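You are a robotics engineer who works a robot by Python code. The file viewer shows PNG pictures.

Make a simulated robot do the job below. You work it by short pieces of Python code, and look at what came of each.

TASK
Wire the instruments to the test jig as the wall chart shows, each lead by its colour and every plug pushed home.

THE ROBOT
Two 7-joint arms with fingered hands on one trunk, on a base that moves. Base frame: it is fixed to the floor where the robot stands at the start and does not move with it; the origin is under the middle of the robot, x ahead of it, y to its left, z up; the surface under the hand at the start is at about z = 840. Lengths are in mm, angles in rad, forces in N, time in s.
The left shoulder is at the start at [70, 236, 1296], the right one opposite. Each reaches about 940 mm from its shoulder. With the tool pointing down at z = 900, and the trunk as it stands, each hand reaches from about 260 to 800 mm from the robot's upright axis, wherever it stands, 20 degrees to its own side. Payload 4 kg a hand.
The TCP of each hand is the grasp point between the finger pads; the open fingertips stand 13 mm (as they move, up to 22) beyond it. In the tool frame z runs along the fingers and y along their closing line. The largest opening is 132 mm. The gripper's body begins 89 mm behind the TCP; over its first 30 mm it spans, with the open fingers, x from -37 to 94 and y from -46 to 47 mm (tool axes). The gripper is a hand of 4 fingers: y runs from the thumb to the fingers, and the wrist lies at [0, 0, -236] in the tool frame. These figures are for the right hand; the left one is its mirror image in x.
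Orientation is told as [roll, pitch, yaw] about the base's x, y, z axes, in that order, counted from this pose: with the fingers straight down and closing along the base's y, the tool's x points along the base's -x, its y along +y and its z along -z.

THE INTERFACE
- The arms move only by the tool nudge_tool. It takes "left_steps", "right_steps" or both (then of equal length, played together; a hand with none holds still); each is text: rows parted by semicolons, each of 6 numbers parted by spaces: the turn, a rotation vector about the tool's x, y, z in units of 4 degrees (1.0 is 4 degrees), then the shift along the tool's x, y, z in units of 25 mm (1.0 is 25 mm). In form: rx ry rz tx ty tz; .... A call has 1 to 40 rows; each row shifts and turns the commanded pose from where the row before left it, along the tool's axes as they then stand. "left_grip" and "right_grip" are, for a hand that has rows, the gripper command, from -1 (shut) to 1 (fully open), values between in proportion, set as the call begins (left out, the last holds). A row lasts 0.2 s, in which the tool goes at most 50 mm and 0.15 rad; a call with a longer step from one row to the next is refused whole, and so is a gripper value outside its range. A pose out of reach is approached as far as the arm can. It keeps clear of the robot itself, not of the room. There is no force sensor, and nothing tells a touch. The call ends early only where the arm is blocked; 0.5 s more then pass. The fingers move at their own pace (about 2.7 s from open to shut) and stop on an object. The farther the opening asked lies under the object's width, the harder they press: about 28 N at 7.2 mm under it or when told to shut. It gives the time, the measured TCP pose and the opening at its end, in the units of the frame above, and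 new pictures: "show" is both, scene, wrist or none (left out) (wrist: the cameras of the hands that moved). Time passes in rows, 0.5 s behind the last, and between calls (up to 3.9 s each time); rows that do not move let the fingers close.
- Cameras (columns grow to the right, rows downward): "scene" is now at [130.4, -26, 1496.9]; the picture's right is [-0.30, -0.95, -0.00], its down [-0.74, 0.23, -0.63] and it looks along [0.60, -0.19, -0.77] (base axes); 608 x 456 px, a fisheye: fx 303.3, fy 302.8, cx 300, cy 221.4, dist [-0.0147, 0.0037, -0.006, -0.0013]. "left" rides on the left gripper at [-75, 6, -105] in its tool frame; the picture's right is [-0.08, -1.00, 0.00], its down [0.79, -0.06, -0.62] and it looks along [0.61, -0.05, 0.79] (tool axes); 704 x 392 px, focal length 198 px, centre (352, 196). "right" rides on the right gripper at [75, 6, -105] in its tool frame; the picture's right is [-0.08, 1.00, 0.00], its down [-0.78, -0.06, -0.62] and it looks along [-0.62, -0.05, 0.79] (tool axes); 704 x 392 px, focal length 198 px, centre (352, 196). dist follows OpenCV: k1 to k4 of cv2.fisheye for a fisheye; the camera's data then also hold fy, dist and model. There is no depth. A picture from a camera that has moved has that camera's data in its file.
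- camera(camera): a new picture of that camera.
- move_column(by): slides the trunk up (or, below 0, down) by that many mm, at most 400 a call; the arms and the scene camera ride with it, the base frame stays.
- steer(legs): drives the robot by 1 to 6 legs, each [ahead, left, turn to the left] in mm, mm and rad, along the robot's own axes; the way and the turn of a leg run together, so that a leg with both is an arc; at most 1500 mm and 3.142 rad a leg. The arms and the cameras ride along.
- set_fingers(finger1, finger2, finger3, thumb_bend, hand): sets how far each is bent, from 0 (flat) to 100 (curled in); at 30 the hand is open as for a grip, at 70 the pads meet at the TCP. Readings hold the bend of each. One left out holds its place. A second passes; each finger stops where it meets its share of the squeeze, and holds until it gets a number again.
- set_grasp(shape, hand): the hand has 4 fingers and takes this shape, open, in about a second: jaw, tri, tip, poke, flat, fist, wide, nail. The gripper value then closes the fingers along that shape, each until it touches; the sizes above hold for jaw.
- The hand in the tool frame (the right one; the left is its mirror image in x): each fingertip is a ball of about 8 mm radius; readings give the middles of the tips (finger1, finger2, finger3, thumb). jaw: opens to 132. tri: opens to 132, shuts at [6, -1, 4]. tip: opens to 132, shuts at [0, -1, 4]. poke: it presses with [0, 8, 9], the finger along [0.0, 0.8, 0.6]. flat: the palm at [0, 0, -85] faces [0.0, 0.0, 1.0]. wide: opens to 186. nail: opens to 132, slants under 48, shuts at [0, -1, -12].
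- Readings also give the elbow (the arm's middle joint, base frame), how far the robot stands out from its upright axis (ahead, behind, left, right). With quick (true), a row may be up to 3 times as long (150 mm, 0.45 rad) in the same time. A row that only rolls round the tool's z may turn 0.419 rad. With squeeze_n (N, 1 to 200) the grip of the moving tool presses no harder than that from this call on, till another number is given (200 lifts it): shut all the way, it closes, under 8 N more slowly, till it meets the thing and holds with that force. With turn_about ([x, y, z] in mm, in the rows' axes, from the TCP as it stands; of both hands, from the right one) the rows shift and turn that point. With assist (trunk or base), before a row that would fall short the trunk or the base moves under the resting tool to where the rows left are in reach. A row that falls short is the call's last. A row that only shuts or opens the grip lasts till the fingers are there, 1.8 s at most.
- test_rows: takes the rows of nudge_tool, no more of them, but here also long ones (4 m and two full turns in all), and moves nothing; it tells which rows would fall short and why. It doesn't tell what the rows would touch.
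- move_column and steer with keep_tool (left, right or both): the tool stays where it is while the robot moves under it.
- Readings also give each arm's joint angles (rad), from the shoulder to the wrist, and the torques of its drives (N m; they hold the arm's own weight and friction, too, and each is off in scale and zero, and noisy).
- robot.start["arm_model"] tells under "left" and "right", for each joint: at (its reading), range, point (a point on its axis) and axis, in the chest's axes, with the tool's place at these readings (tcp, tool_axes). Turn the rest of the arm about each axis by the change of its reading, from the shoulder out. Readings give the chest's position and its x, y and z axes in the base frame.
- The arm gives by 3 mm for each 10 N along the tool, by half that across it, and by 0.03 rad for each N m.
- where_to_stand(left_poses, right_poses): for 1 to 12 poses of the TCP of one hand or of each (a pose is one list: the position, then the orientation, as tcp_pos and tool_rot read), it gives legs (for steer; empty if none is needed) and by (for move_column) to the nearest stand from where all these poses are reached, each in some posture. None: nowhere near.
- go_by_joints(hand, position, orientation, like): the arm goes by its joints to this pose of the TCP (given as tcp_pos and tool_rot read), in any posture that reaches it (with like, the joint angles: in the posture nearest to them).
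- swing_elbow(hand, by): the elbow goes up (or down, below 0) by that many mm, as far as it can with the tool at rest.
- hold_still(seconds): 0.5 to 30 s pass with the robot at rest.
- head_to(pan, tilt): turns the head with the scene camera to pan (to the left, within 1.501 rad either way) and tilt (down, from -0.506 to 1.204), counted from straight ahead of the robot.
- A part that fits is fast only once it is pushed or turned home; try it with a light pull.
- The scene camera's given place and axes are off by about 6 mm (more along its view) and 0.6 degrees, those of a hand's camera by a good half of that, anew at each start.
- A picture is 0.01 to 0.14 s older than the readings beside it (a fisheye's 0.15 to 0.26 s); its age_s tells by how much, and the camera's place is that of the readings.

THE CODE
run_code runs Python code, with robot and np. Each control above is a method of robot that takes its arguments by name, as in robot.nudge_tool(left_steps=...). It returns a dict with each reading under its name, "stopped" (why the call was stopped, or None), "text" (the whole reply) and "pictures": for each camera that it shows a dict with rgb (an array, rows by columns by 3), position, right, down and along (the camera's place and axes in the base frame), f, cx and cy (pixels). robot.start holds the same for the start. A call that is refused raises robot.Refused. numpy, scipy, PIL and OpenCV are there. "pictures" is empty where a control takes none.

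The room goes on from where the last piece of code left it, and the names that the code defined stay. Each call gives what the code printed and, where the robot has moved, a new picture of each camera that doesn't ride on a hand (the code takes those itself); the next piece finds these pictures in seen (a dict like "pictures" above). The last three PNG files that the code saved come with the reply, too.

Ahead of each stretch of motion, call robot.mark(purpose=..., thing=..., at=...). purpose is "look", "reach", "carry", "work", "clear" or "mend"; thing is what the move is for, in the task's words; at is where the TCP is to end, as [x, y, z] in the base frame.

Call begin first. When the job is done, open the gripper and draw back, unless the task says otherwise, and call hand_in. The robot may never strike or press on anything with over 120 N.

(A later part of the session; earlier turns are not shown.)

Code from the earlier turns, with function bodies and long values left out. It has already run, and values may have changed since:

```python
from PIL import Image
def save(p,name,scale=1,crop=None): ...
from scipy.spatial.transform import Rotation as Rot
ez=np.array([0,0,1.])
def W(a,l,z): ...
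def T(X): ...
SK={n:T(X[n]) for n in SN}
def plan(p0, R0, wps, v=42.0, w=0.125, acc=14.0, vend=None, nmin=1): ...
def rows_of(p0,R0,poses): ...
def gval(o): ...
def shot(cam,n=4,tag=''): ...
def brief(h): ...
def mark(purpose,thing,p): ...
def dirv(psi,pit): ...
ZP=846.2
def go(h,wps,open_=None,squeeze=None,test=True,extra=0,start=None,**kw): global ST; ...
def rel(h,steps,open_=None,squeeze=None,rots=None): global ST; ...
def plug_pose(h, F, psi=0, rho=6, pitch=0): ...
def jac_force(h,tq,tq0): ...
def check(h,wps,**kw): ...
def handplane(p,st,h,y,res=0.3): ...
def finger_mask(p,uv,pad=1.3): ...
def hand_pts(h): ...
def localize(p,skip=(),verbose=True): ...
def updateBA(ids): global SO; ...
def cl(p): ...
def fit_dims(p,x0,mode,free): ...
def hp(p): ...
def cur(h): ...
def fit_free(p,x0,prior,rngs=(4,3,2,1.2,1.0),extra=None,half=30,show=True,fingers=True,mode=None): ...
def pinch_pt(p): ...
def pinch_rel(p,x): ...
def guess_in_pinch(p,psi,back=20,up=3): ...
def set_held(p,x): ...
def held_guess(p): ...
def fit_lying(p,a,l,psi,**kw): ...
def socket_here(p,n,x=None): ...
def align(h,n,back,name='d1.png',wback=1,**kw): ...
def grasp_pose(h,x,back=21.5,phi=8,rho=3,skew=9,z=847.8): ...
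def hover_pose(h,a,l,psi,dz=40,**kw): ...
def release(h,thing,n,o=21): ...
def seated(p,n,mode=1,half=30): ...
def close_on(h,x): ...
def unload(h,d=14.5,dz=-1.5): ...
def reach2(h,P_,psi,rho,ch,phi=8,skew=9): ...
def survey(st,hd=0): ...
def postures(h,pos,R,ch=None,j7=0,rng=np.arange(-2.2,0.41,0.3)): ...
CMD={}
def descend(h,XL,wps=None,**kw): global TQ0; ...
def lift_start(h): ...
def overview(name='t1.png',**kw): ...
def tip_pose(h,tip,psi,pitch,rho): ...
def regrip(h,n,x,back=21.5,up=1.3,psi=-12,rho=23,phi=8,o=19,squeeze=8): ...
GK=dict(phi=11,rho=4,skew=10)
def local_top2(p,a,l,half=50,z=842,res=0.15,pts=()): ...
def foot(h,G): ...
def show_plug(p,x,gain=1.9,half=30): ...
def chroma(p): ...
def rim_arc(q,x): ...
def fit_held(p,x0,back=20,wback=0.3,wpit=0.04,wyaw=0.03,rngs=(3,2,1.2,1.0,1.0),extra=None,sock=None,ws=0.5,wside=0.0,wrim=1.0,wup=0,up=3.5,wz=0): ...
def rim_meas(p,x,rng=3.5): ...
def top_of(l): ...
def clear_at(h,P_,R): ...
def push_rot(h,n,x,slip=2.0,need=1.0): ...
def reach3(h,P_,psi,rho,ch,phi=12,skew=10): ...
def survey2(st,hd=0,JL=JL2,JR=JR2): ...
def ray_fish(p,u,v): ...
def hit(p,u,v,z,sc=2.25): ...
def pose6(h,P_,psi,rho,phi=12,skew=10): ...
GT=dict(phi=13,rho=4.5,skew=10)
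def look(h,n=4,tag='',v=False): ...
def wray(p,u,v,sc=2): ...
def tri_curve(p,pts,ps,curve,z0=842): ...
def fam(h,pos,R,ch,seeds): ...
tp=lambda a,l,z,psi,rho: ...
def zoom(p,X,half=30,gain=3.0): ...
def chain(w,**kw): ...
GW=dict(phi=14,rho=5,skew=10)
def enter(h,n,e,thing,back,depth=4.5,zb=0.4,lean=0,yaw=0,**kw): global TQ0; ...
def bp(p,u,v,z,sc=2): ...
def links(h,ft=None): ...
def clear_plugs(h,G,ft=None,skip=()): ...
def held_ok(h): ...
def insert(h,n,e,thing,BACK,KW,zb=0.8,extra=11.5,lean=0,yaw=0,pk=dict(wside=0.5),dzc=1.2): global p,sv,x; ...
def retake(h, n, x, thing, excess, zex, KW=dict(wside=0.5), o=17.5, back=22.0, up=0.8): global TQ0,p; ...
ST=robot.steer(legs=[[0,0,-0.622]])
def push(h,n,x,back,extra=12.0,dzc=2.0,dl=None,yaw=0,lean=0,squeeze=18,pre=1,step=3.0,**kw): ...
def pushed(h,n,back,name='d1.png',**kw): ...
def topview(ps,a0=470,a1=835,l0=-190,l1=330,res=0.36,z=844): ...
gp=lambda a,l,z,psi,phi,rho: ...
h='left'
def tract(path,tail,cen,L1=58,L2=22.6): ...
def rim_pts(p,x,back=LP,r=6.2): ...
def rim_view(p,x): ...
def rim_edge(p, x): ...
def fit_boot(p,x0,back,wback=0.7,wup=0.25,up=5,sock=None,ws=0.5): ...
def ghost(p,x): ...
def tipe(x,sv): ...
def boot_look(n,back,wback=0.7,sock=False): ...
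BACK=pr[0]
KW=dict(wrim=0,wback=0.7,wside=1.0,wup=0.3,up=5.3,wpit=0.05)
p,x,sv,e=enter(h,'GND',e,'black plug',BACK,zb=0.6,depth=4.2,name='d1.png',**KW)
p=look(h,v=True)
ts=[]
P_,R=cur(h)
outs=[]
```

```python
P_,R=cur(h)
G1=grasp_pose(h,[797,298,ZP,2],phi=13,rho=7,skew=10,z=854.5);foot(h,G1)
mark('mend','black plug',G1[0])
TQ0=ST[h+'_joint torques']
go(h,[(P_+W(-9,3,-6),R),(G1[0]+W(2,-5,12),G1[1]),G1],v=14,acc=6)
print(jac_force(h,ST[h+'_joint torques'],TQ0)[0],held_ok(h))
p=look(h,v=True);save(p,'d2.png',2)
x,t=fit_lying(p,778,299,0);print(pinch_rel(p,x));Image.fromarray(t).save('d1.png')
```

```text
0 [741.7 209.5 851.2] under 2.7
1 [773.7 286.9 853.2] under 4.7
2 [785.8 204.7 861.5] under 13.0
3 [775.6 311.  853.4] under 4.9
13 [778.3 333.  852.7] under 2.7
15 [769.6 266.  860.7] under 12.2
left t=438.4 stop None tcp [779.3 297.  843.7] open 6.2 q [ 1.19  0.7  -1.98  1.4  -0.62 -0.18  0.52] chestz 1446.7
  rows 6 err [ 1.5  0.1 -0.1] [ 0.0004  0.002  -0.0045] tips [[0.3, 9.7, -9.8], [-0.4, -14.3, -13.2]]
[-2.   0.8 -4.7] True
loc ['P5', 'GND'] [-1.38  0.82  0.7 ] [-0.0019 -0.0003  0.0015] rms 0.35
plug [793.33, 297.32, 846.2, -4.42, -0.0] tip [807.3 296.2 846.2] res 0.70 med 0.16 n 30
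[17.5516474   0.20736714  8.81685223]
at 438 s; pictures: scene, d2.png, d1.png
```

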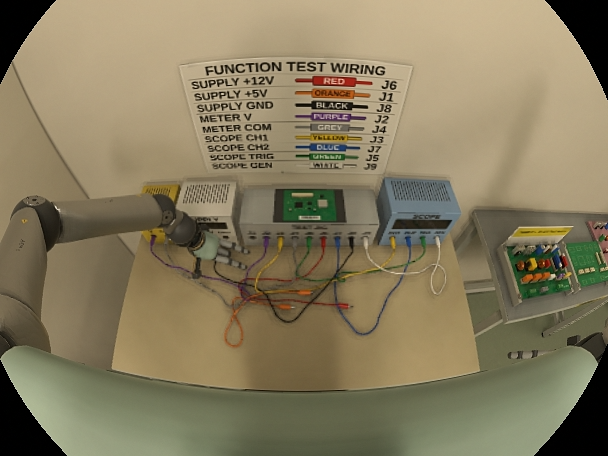

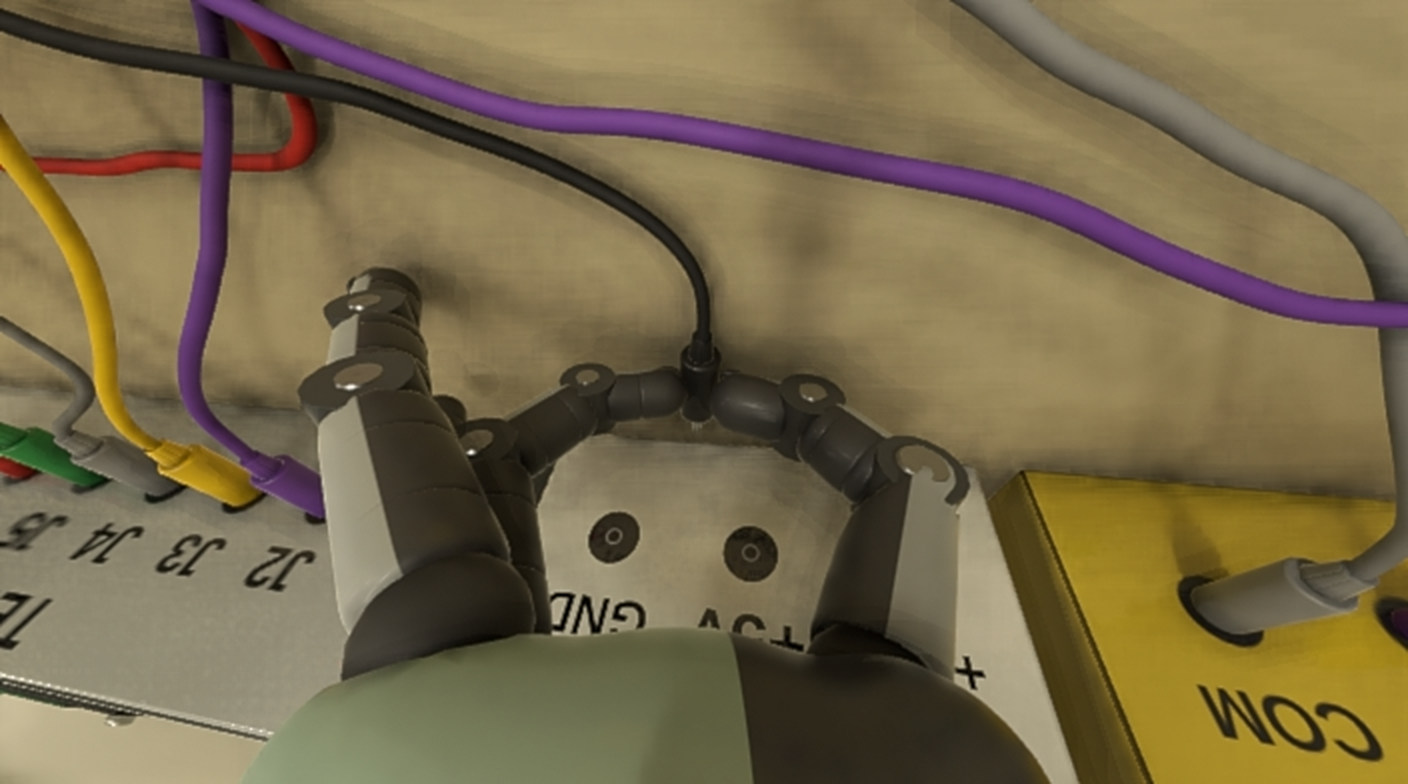

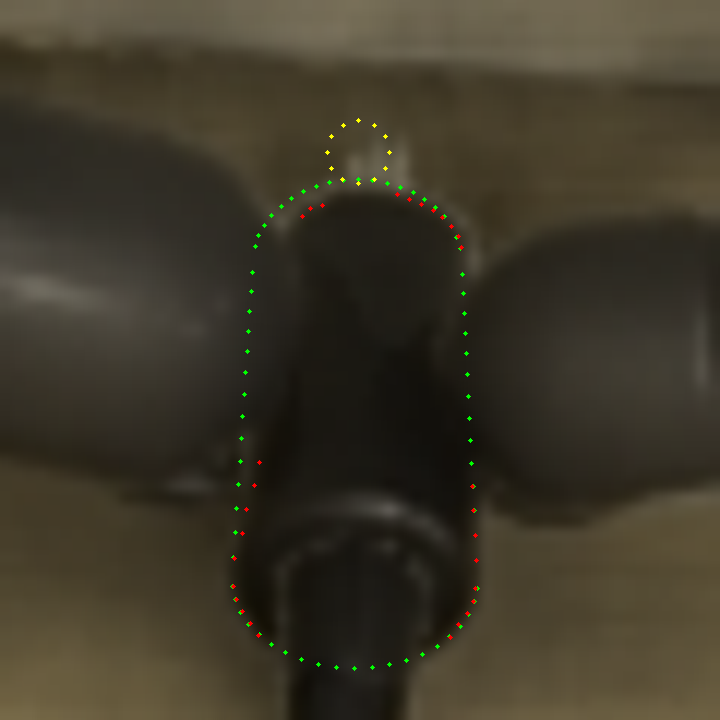

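```python
G=grasp_pose(h,[x[0]-0.5,x[1],ZP,0],**GT);P_,R=cur(h)
rw=['0 0 0 0 0 0']*1+rows_of(P_,R,plan(P_,R,[G],v=6,acc=4,nmin=3))
TQ0=ST[h+'_joint torques']
ST=robot.nudge_tool(left_steps=';'.join(rw),left_grip=gval(20));brief(h);CMD[h]=G
print(jac_force(h,ST[h+'_joint torques'],TQ0)[0],T(cur(h)[0]-G[0]))
p=look(h,v=True);save(p,'d2.png',2)
x,t=fit_lying(p,779,297,0);print(pinch_rel(p,x));Image.fromarray(t).save('d1.png')
```

```text
left t=440.6 stop None tcp [775.6 296.7 838.2] open 21.5 q [ 1.19  0.67 -2.    1.4  -0.63 -0.24  0.5 ] chestz 1446.8
[-1.4 -2.8 -3.8] [ 1.6382447  -0.53017039  2.0353453 ]
loc ['P5', 'GND'] [-0.41  0.71  0.15] [-0.0015 -0.      0.0015] rms 0.16
plug [788.08, 303.19, 846.2, 18.27, -0.0] tip [801.4 307.6 846.2] res 0.99 med 0.66 n 40
[16.81069647  1.09962216  4.49721317]
at 441 s; pictures: scene, d2.png, d1.png
```

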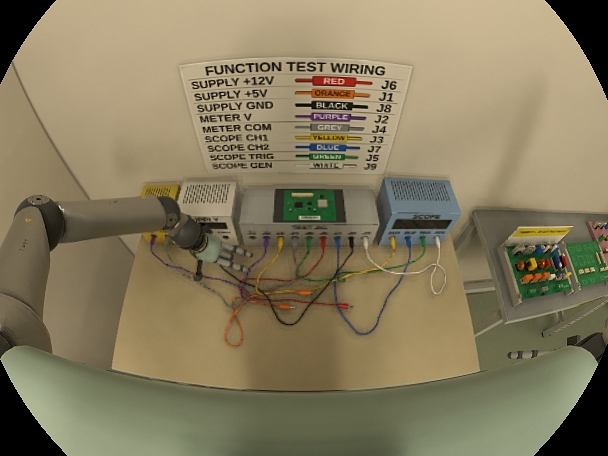

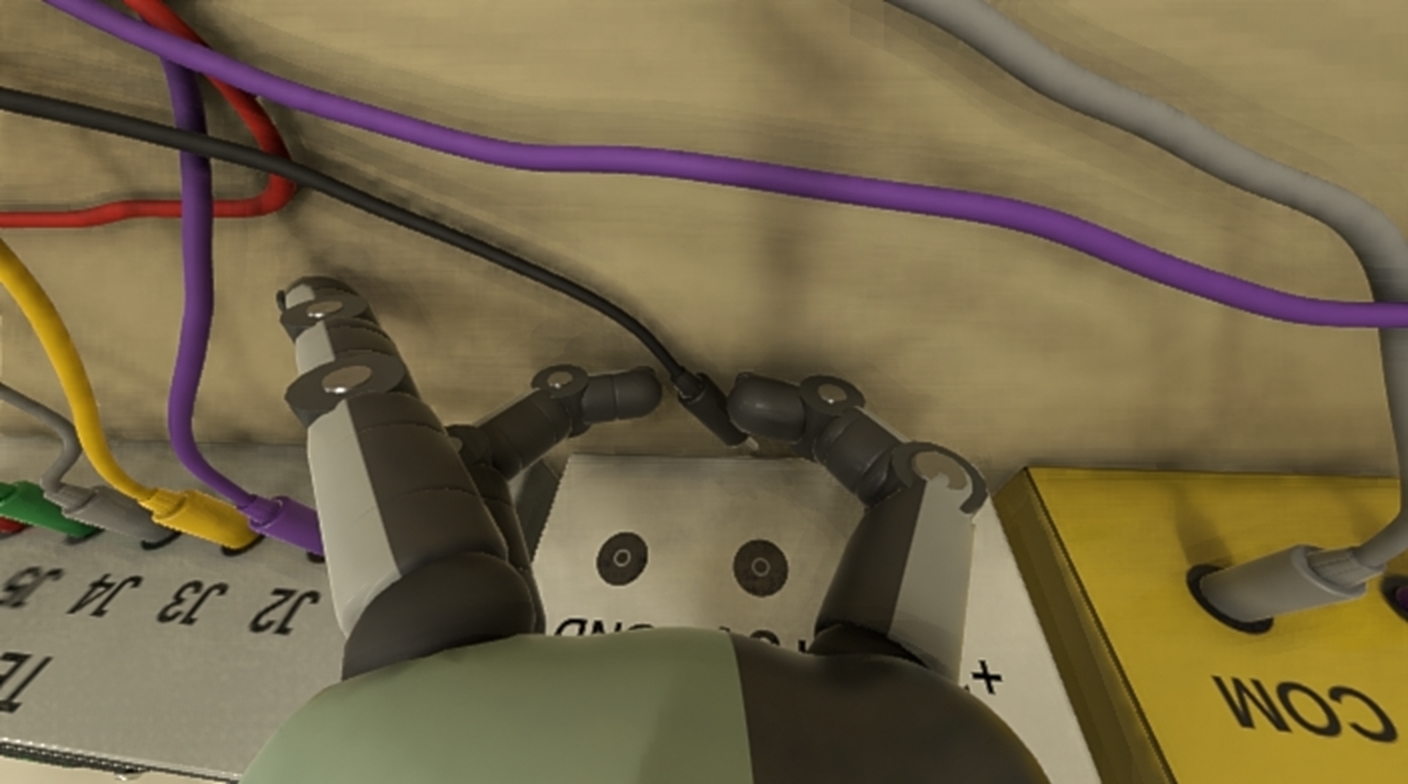

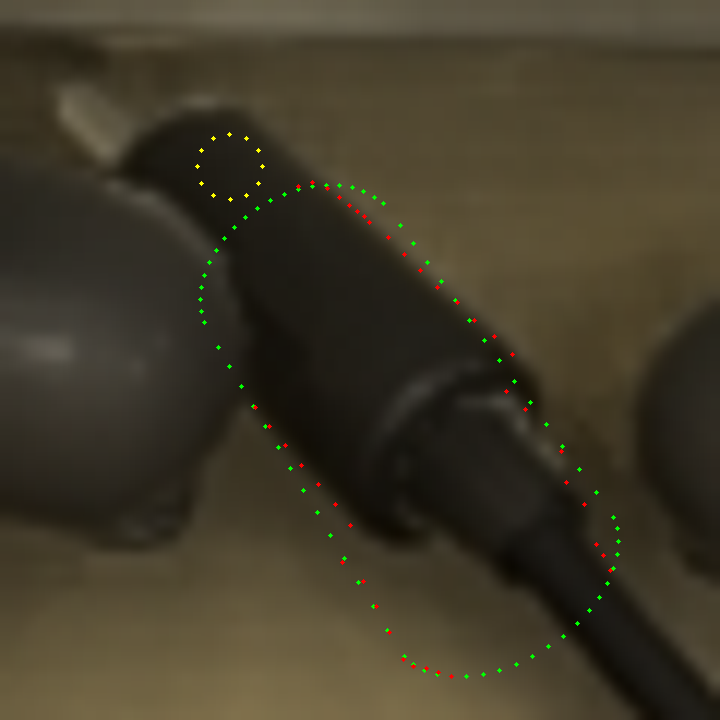

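```python
x,t=fit_lying(p,789,304,27);print(pinch_rel(p,x));Image.fromarray(t).save('d1.png')
outs=[]
for sk in(10,16,22):
    G=grasp_pose(h,x,phi=13,rho=4.5,skew=sk);print(sk,np.round(T(G[0]),1),clear_at(h,*G)[:3])
    outs.append(local_top2(p,770,280,80,846,0.32,pts=foot(h,G)))
Image.fromarray(np.hstack(outs)).save('d2.png')
```

```text
plug [795.78, 310.08, 846.2, 30.5, -0.0] tip [807.8 317.2 846.2] res 0.31 med 0.20 n 38
[26.7123878  -0.3811848   4.63535295]
10 [779.3 298.3 835.7] [(np.float64(-17.059958239539583), 2), (np.float64(-11.60443342321662), 7), (np.float64(0.5385696901936399), 5)]
0 [791.1 195.5 849. ] under 0.5
1 [783.4 280.8 847.9] under -0.6
2 [833.3 212.  858.6] under 10.1
3 [769.1 316.8 847.3] under -1.2
6 [784.6 204.  862.1] under 12.1
13 [761.  337.3 847.5] under -2.5
15 [789.9 260.2 854.5] under 6.0
16 [779.2 298.1 835.7] [(np.float64(-7.641171342223174), 2), (np.float64(-3.1030024109413716), 7), (np.float64(6.837903319072893), 5)]
0 [780.2 194.6 849. ] under 0.5
1 [781.4 280.3 847.9] under -0.6
2 [823.8 206.6 858.6] under 10.1
3 [771.  317.5 847.3] under -1.2
6 [774.6 203.7 862.1] under 12.1
13 [765.  338.8 847.5] under -2.5
15 [785.7 259.1 854.5] under 6.0
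22 [779.  297.9 835.7] [(np.float64(2.288047425870559), 2), (np.float64(5.842705029732201), 7), (np.float64(13.461642523640876), 5)]
0 [769.2 194.9 849. ] under 0.5
1 [779.4 279.9 847.9] under -0.6
2 [813.9 202.3 858.6] under 10.1
3 [773.  318.1 847.3] under -1.2
6 [764.6 204.5 862.1] under 12.1
13 [769.2 339.8 847.5] under -2.5
15 [781.5 258.4 854.5] under 6.0
at 441 s; pictures: d1.png, d2.png
```

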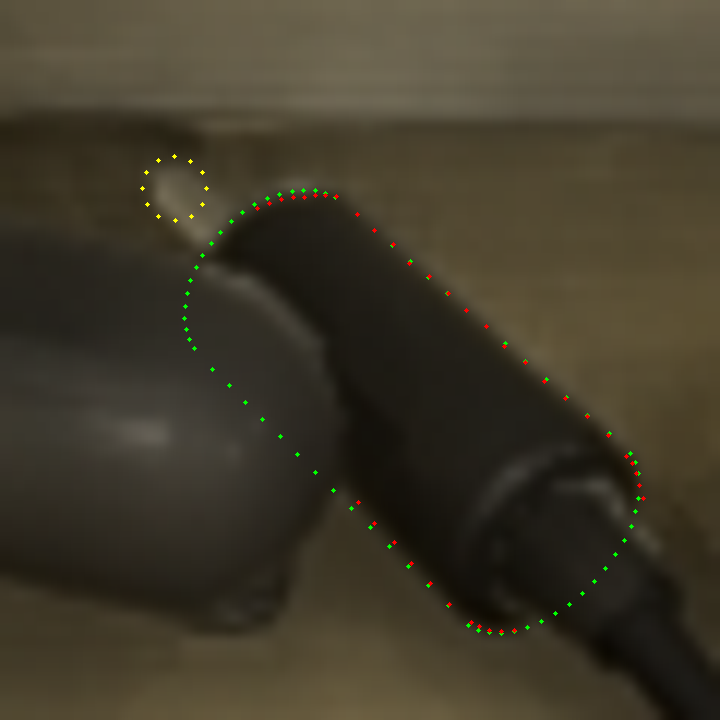

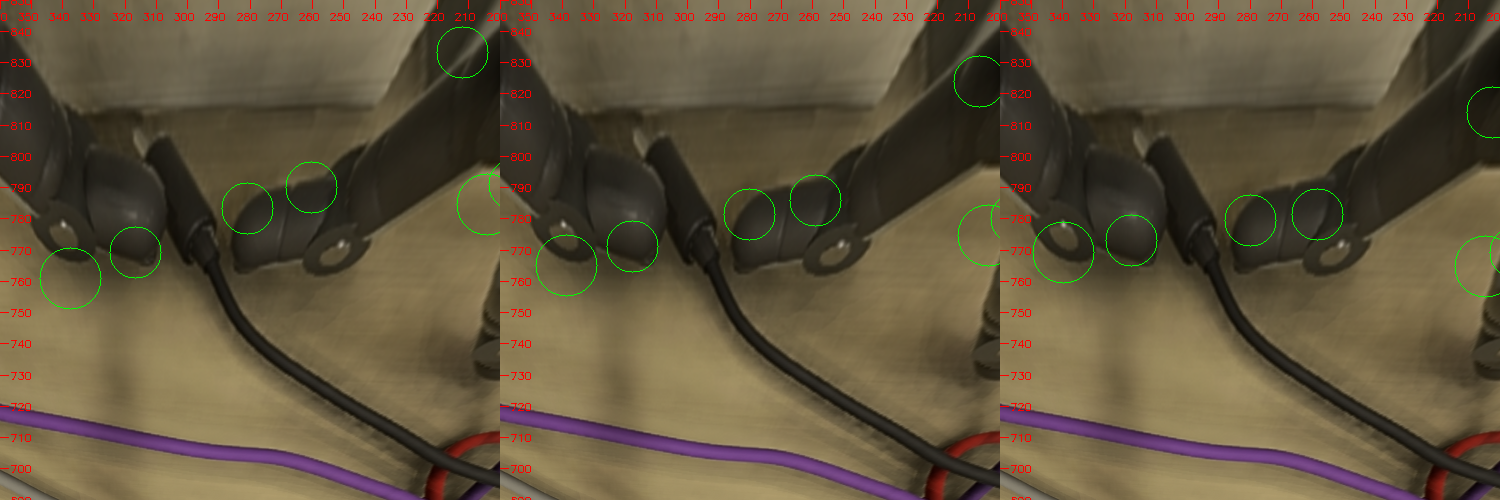

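```python
G=gp(777.8,298.6,847.8,3,13,4.5);print(clear_at(h,*G)[:2]);P_,R=cur(h)
mark('mend','black plug',G[0])
go(h,[G],open_=15.5,v=12,acc=6,nmin=3);CMD[h]=G
print(jac_force(h,ST[h+'_joint torques'],TQ0)[0])
p=look(h,v=True);save(p,'d2.png',2)
x,t=fit_lying(p,785,302,26);print(pinch_rel(p,x));Image.fromarray(t).save('d1.png')
```

```text
[(np.float64(11.19916470882697), 2), (np.float64(13.803249776800499), 7)]
left t=441.9 stop None tcp [779.2 296.6 837.7] open 12.5 q [ 1.17  0.67 -1.96  1.4  -0.66 -0.28  0.71] chestz 1446.0
  rows 4 err [-1.2 -2.1  1.1] [-0.0123  0.0049 -0.0155] tips [[0.0, 12.5, -11.6], [-0.2, -15.9, -14.1]]
[  6.2  -2.4 -10.7]
loc ['P5', 'GND'] [-1.53  0.53  0.74] [-0.0023 -0.0003  0.0015] rms 0.28
plug [801.88, 307.86, 846.2, 21.44, -0.0] tip [814.9 313.  846.2] res 0.45 med 0.19 n 37
[28.76187944 -0.33295497  4.75395454]
at 442 s; pictures: scene, d2.png, d1.png
```

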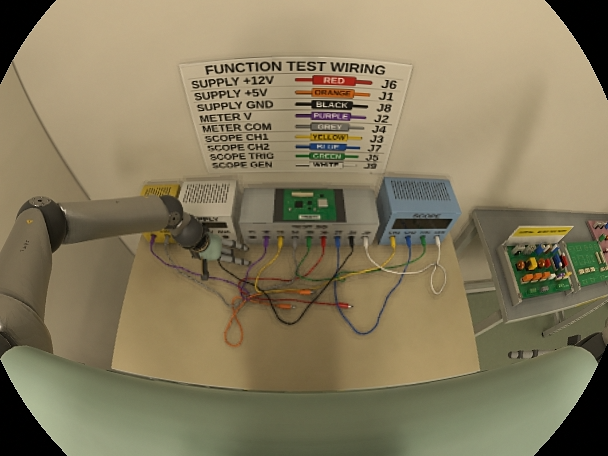

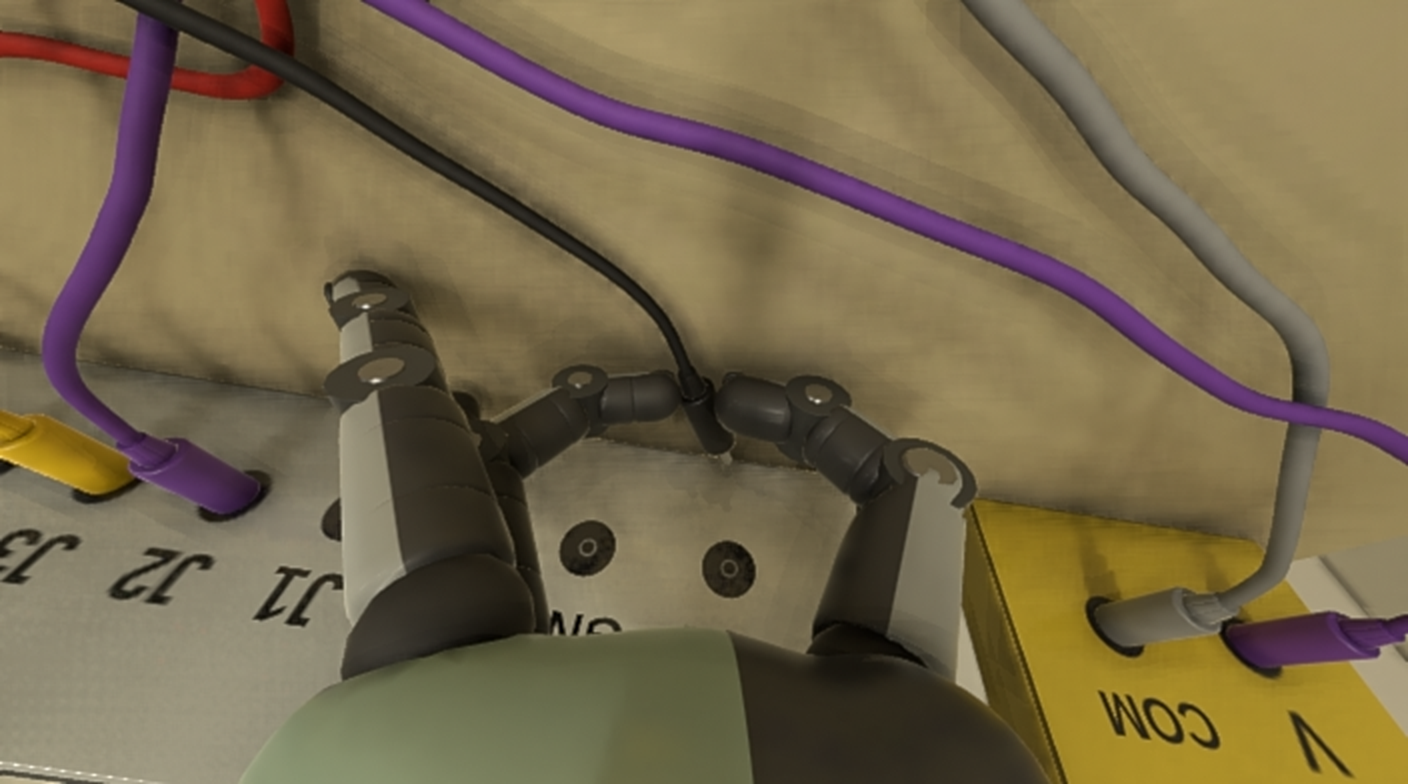

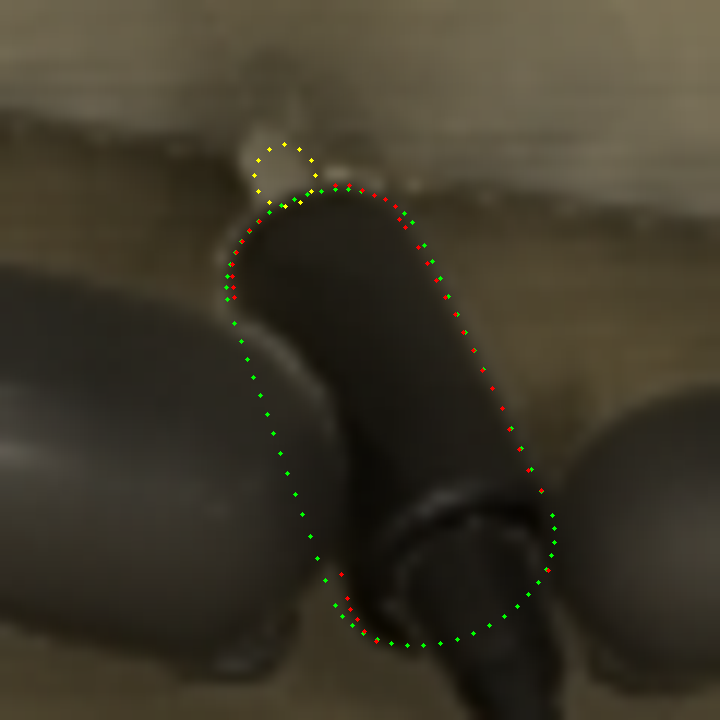

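```python
G=gp(786.0,301.5,848.3,0,13,4.5);print(clear_at(h,*G)[:2]);P_,R=cur(h)
mark('mend','black plug',G[0])
rw=['0 0 0 0 0 0']*1+rows_of(P_,R,plan(P_,R,[G],v=8,acc=5,nmin=3))
ST=robot.nudge_tool(left_steps=';'.join(rw),left_grip=gval(21));brief(h);CMD[h]=G
print(jac_force(h,ST[h+'_joint torques'],TQ0)[0],T(cur(h)[0]-G[0]))
p=look(h,v=True);save(p,'d2.png',2)
x,t=fit_lying(p,789,303,26);print(pinch_rel(p,x));Image.fromarray(t).save('d1.png')
```

```text
[(np.float64(6.446737363771831), 2), (np.float64(10.338106083283492), 7)]
left t=444.0 stop None tcp [784.8 297.9 836. ] open 20.9 q [ 1.18  0.65 -1.96  1.36 -0.66 -0.26  0.67] chestz 1445.3
[  9.9   1.3 -11.6] [-2.72120187 -2.07700009 -1.05154835]
loc ['P5', 'GND'] [-0.95  0.27  0.9 ] [-0.0026 -0.0006  0.0013] rms 0.11
plug [801.16, 311.39, 846.2, 32.4, 0.0] tip [813.  318.9 846.2] res 0.45 med 0.23 n 38
[22.15396068 -0.46247526  3.63804826]
at 444 s; pictures: scene, d2.png, d1.png
```

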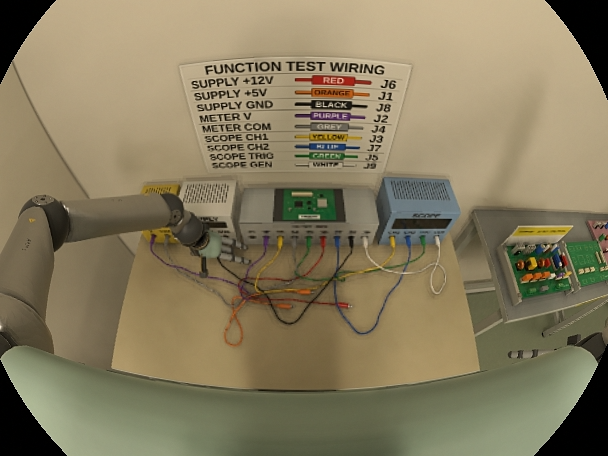

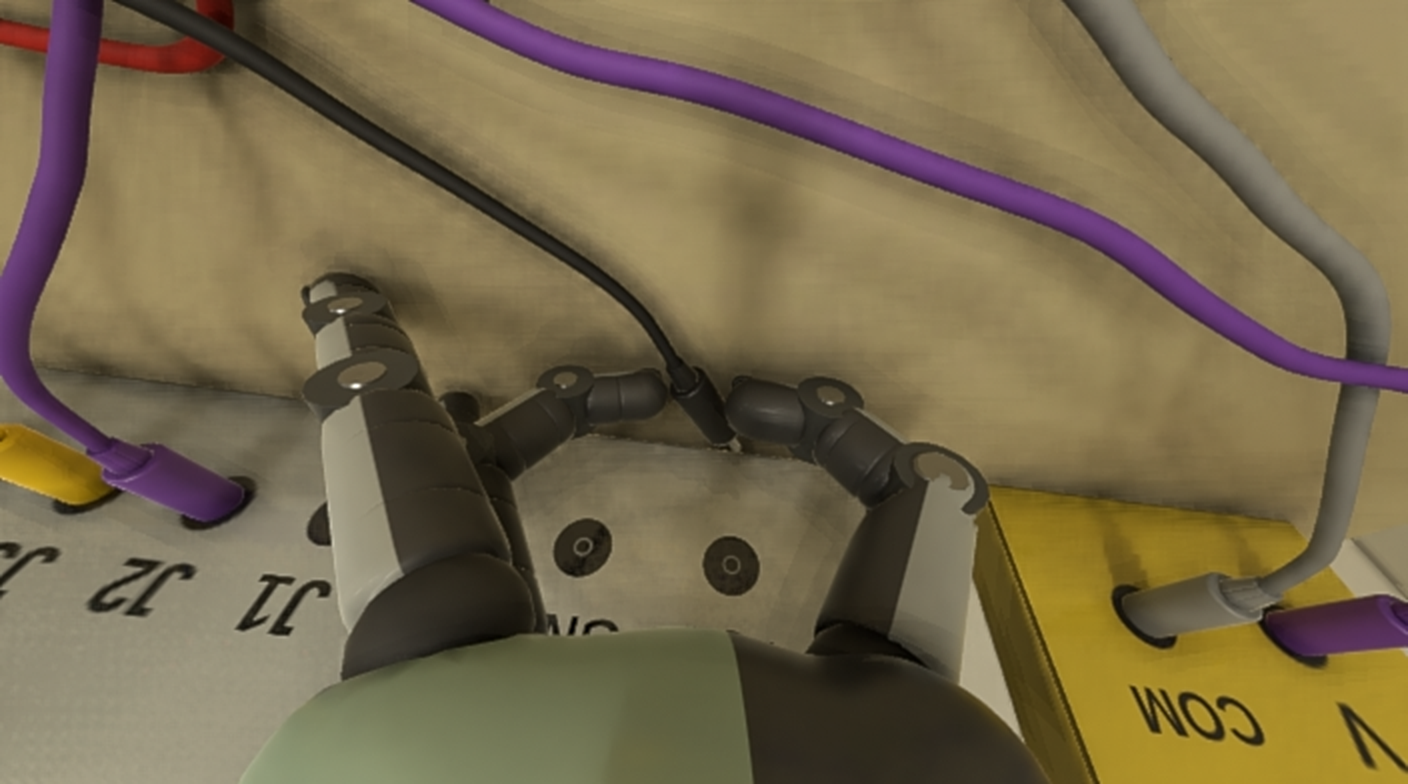

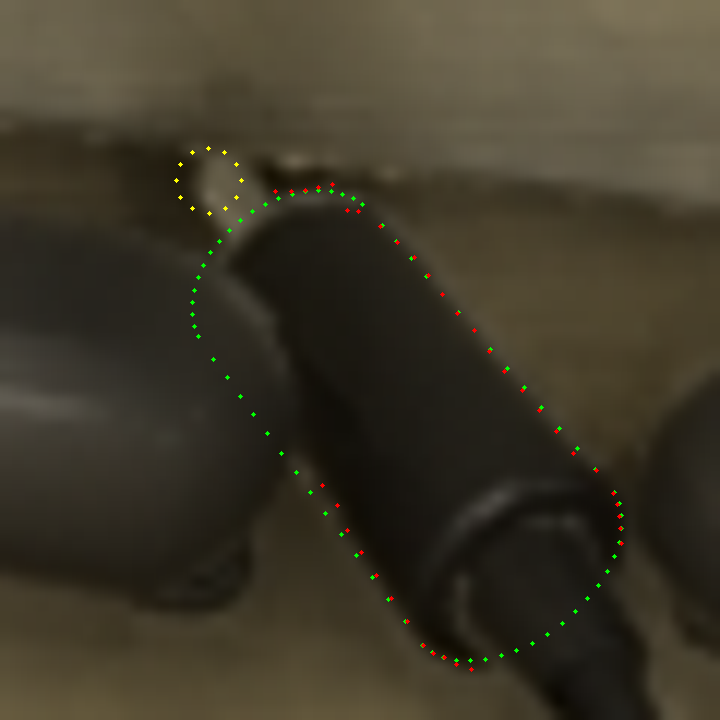

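```python
rel(h,[(0.8,-0.8,1.4),(1.0,-0.7,0.6)])
print(jac_force(h,ST[h+'_joint torques'],TQ0)[0],clear_at(h,*cur(h))[:2])
p=look(h,v=True);save(p,'d2.png',2)
x,t=fit_lying(p,790,304,31);print(pinch_rel(p,x));Image.fromarray(t).save('d1.png')
```

```text
left t=444.9 stop None tcp [788.4 296.3 837.1] open 20.7 q [ 1.18  0.64 -1.96  1.35 -0.67 -0.26  0.67] chestz 1445.3
  asked [ 1.8 -1.5  2. ] moved [ 3.8 -2.7  1.5] turned [ 0.17 -0.12  0.06] tips [[0.2, 15.9, -11.3], [0.0, -21.2, -13.1]] tq [15.41, 3.59, 6.44, -2.17, 1.32, -1.29, -0.09]
[ 10.2   1.  -11.6] [(np.float64(4.91235788803624), 2), (np.float64(9.59301725784303), 7)]
loc ['P5', 'GND'] [-1.06  1.51  0.33] [-0.0015 -0.0001  0.0019] rms 0.08
plug [800.92, 310.75, 846.2, 32.82, 0.0] tip [812.7 318.3 846.2] res 0.52 med 0.28 n 41
[19.1412782   0.55069514  4.37157421]
at 445 s; pictures: scene, d2.png, d1.png
```

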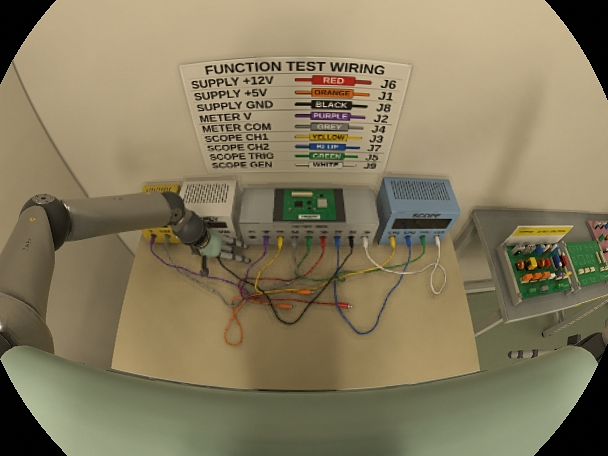

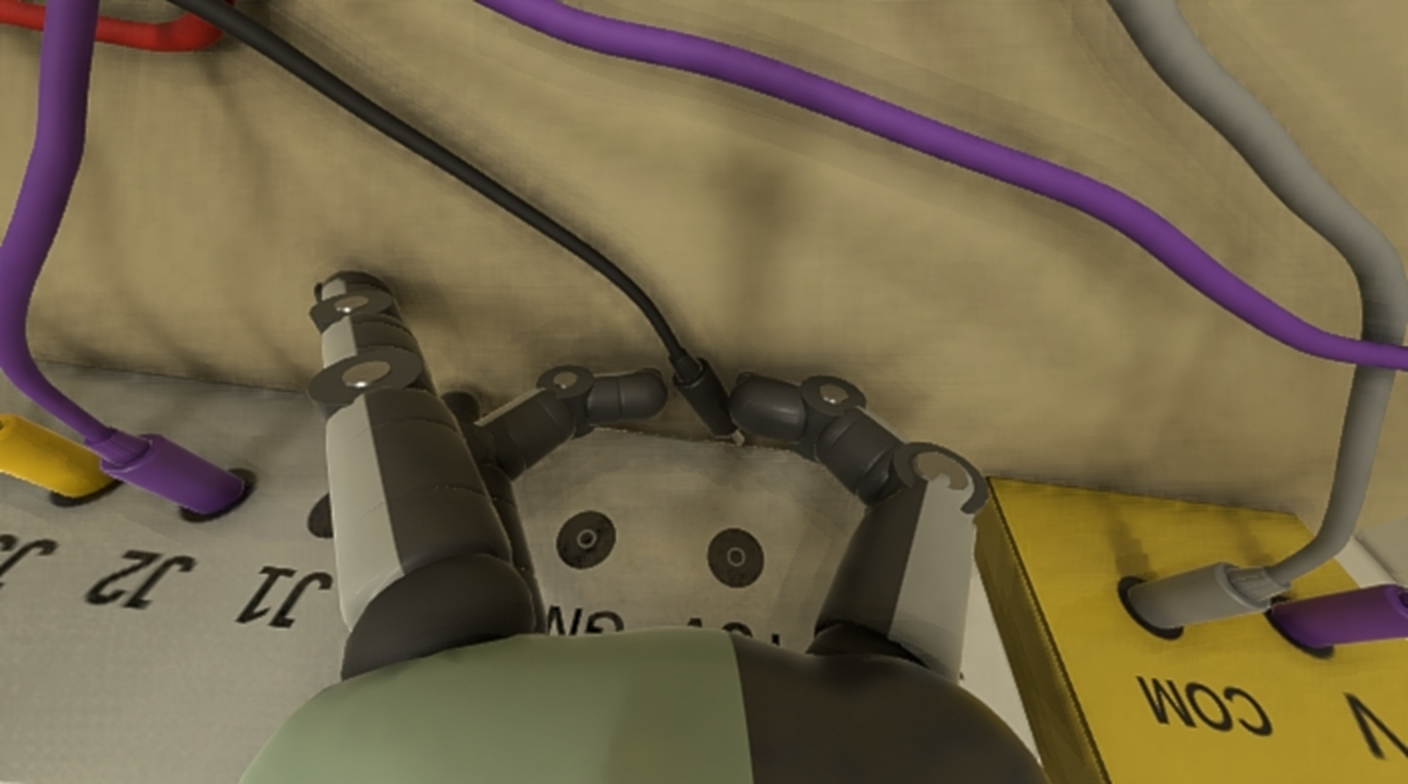

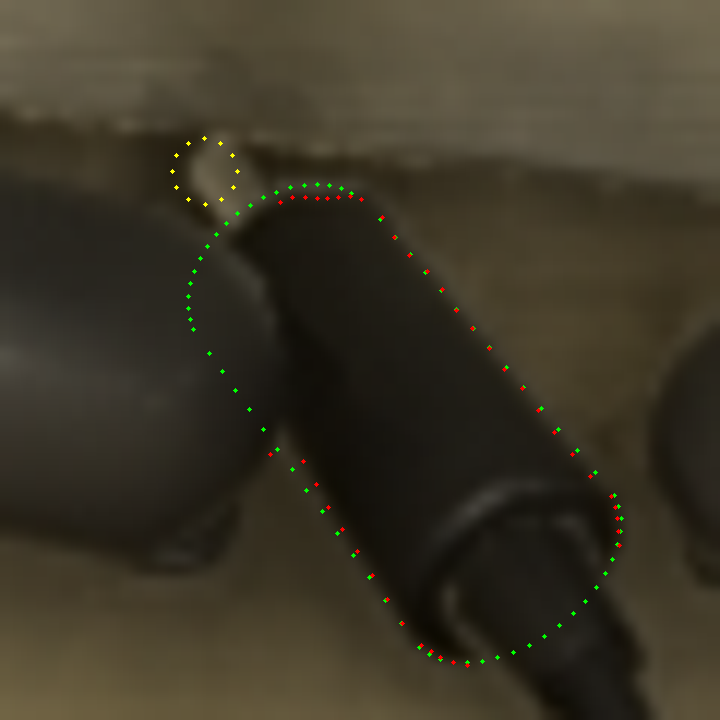

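```python
rel(h,[(0,0,0)]*4,open_=0,squeeze=5)
p=look(h,v=True);save(p,'d2.png',2)
best=[]
for ps_ in(8,18):
    xx,t=fit_free(p,[*T(W(789,301,ZP)+13.4*dirv(ps_,0)),ps_,1],lambda y:np.array([(y[2]-ZP)*10,(y[4]-1)*0.15]));print(pinch_rel(p,xx));best.append((xx,t))
Image.fromarray(np.hstack([b[1] for b in best])).save('d1.png');print(held_ok(h),ST[h+'_bend'])
```

```text
left t=446.4 stop None tcp [790.1 299.3 836.7] open 12.5 q [ 1.18  0.64 -1.96  1.35 -0.67 -0.26  0.68] chestz 1443.9
  asked [0. 0. 0.] moved [ 3.1  2.2 -2. ] turned [0.36 0.01 0.26] tips [[-0.1, 12.0, -11.4], [0.0, -16.1, -15.1]] tq [14.3, 1.55, 7.15, 1.24, 1.33, -0.01, -0.2]
loc ['P5', 'GND'] [-1.09  0.71  0.65] [-0.0012 -0.0003  0.001 ] rms 0.05
plug [804.15, 308.23, 846.2, 19.36, 1.63] tip [817.4 312.9 846.6] res 0.48 med 0.27 n 33
[18.20262138  0.02373676  4.651788  ]
plug [804.24, 308.56, 846.2, 20.19, 2.22] tip [817.4 313.4 846.7] res 0.44 med 0.20 n 32
[18.34646094  0.08036259  4.84209969]
True [5.0, 73.0, 17.0, 92.0]
at 446 s; pictures: scene, d2.png, d1.png
```

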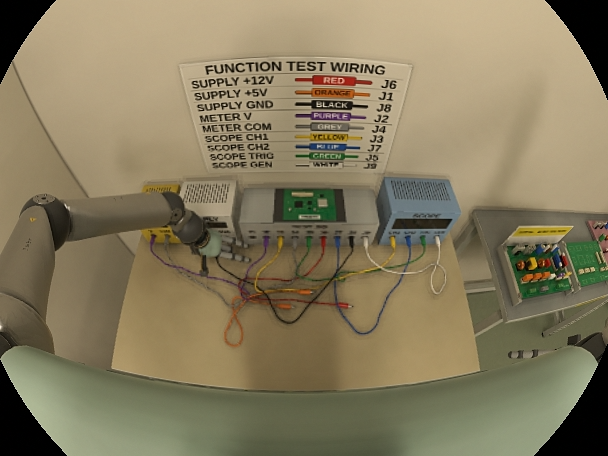

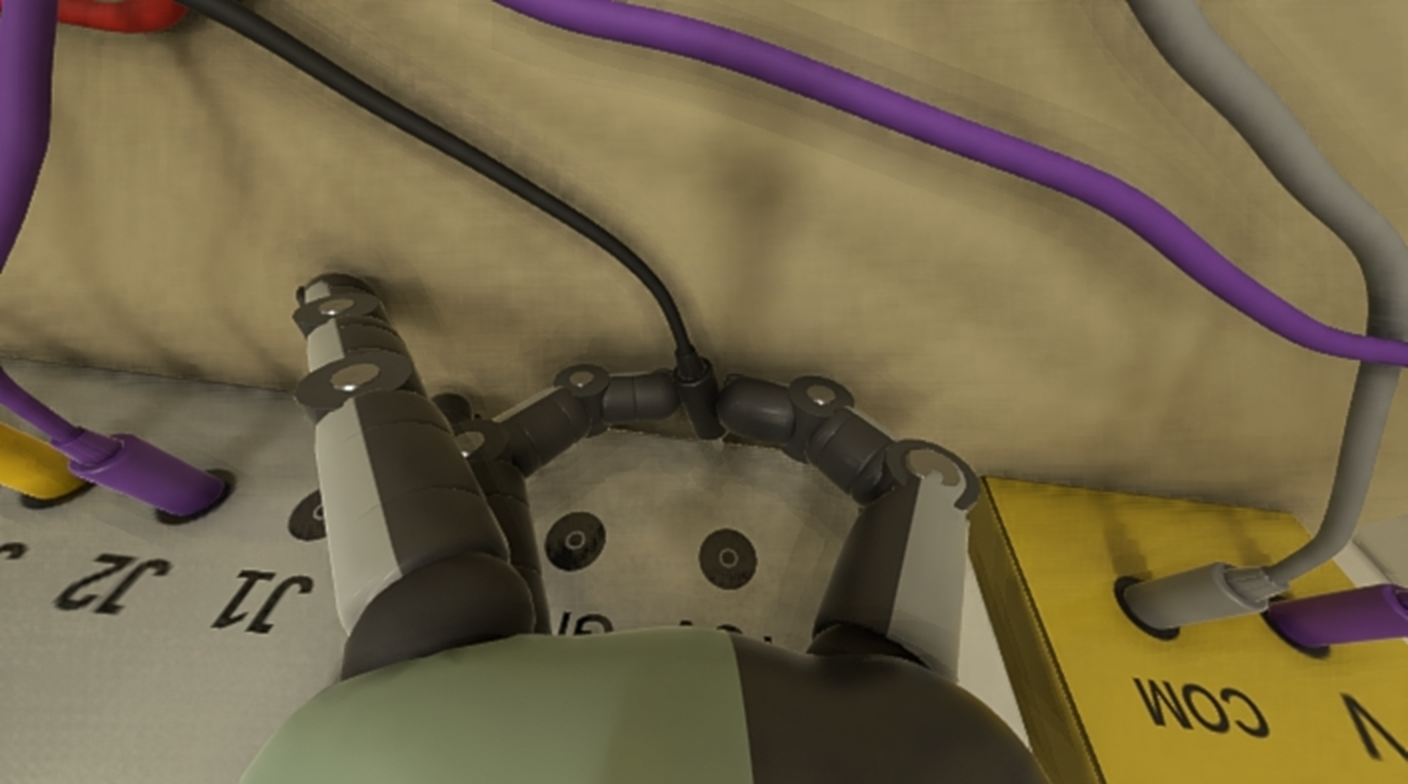

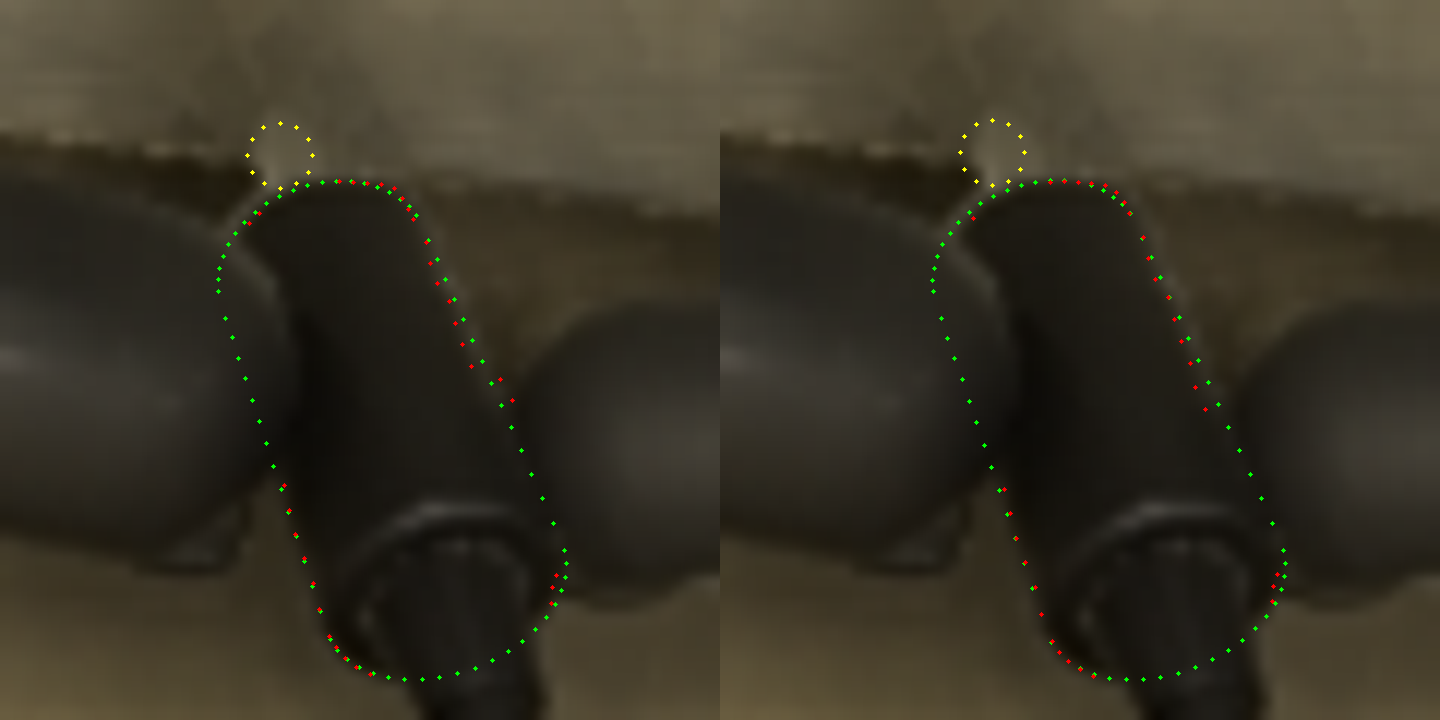

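```python
x=best[1][0];set_held(p,x);BACK=18.3
s=SK['GND'];P_,R=cur(h)
Q=plug_pose(h,(s[0]-27,s[1]+1,s[2]),psi=6,rho=10,pitch=2);print(clear_at(h,*Q)[:3],clear_at(h,Q[0]+W(21,0,0),Q[1])[:4])
mark('carry','black plug',Q[0])
go(h,[(P_+W(-2,-1,9),R),(P_+W(-6,-6,24),R),Q],squeeze=7,v=14,acc=6,start=(P_-0.5*ez,R))
KW=dict(wrim=0,wback=0.7,wside=1.0,wup=0.2,up=5.0,wpit=0.05)
p,x,sv,e=align(h,'GND',BACK,name='d1.png',**KW);print(held_ok(h));save(p,'d2.png',2)
```

```text
[(np.float64(25.629067353047503), 10), (np.float64(28.342794983794647), 14), (np.float64(28.796604280714973), 13)] [(np.float64(4.62906735304739), 10), (np.float64(7.342794983794533), 14), (np.float64(7.79660428071486), 13), (np.float64(11.755545238462787), 9)]
left t=448.2 stop None tcp [783.  264.8 871.2] open 7.8 q [ 1.25  0.69 -1.99  1.47 -0.63 -0.18  0.49] chestz 1445.8
  rows 7 err [ 1.5 -0.2 -3.9] [ 0.0048  0.0016 -0.0009] tips [[0.3, 11.3, -10.1], [0.4, -15.0, -12.6]]
loc ['P12', 'GND'] [0.62 0.28 0.23] [-0.0034 -0.0007  0.0012] rms 0.23
plug [800.58, 267.27, 878.68, 1.57, 3.98] tip [814.5 267.7 879.6] res 0.14 med 0.07 n 32
  pinch back, side, up [18.5  0.3  5.5]
socket GND offset from map [-0.02 -0.03] n 32
tip - socket [-10.11  -0.62  -4.36] [9.0, 73.0, 16.0, 56.0]
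True
at 448 s; pictures: scene, d1.png, d2.png
```

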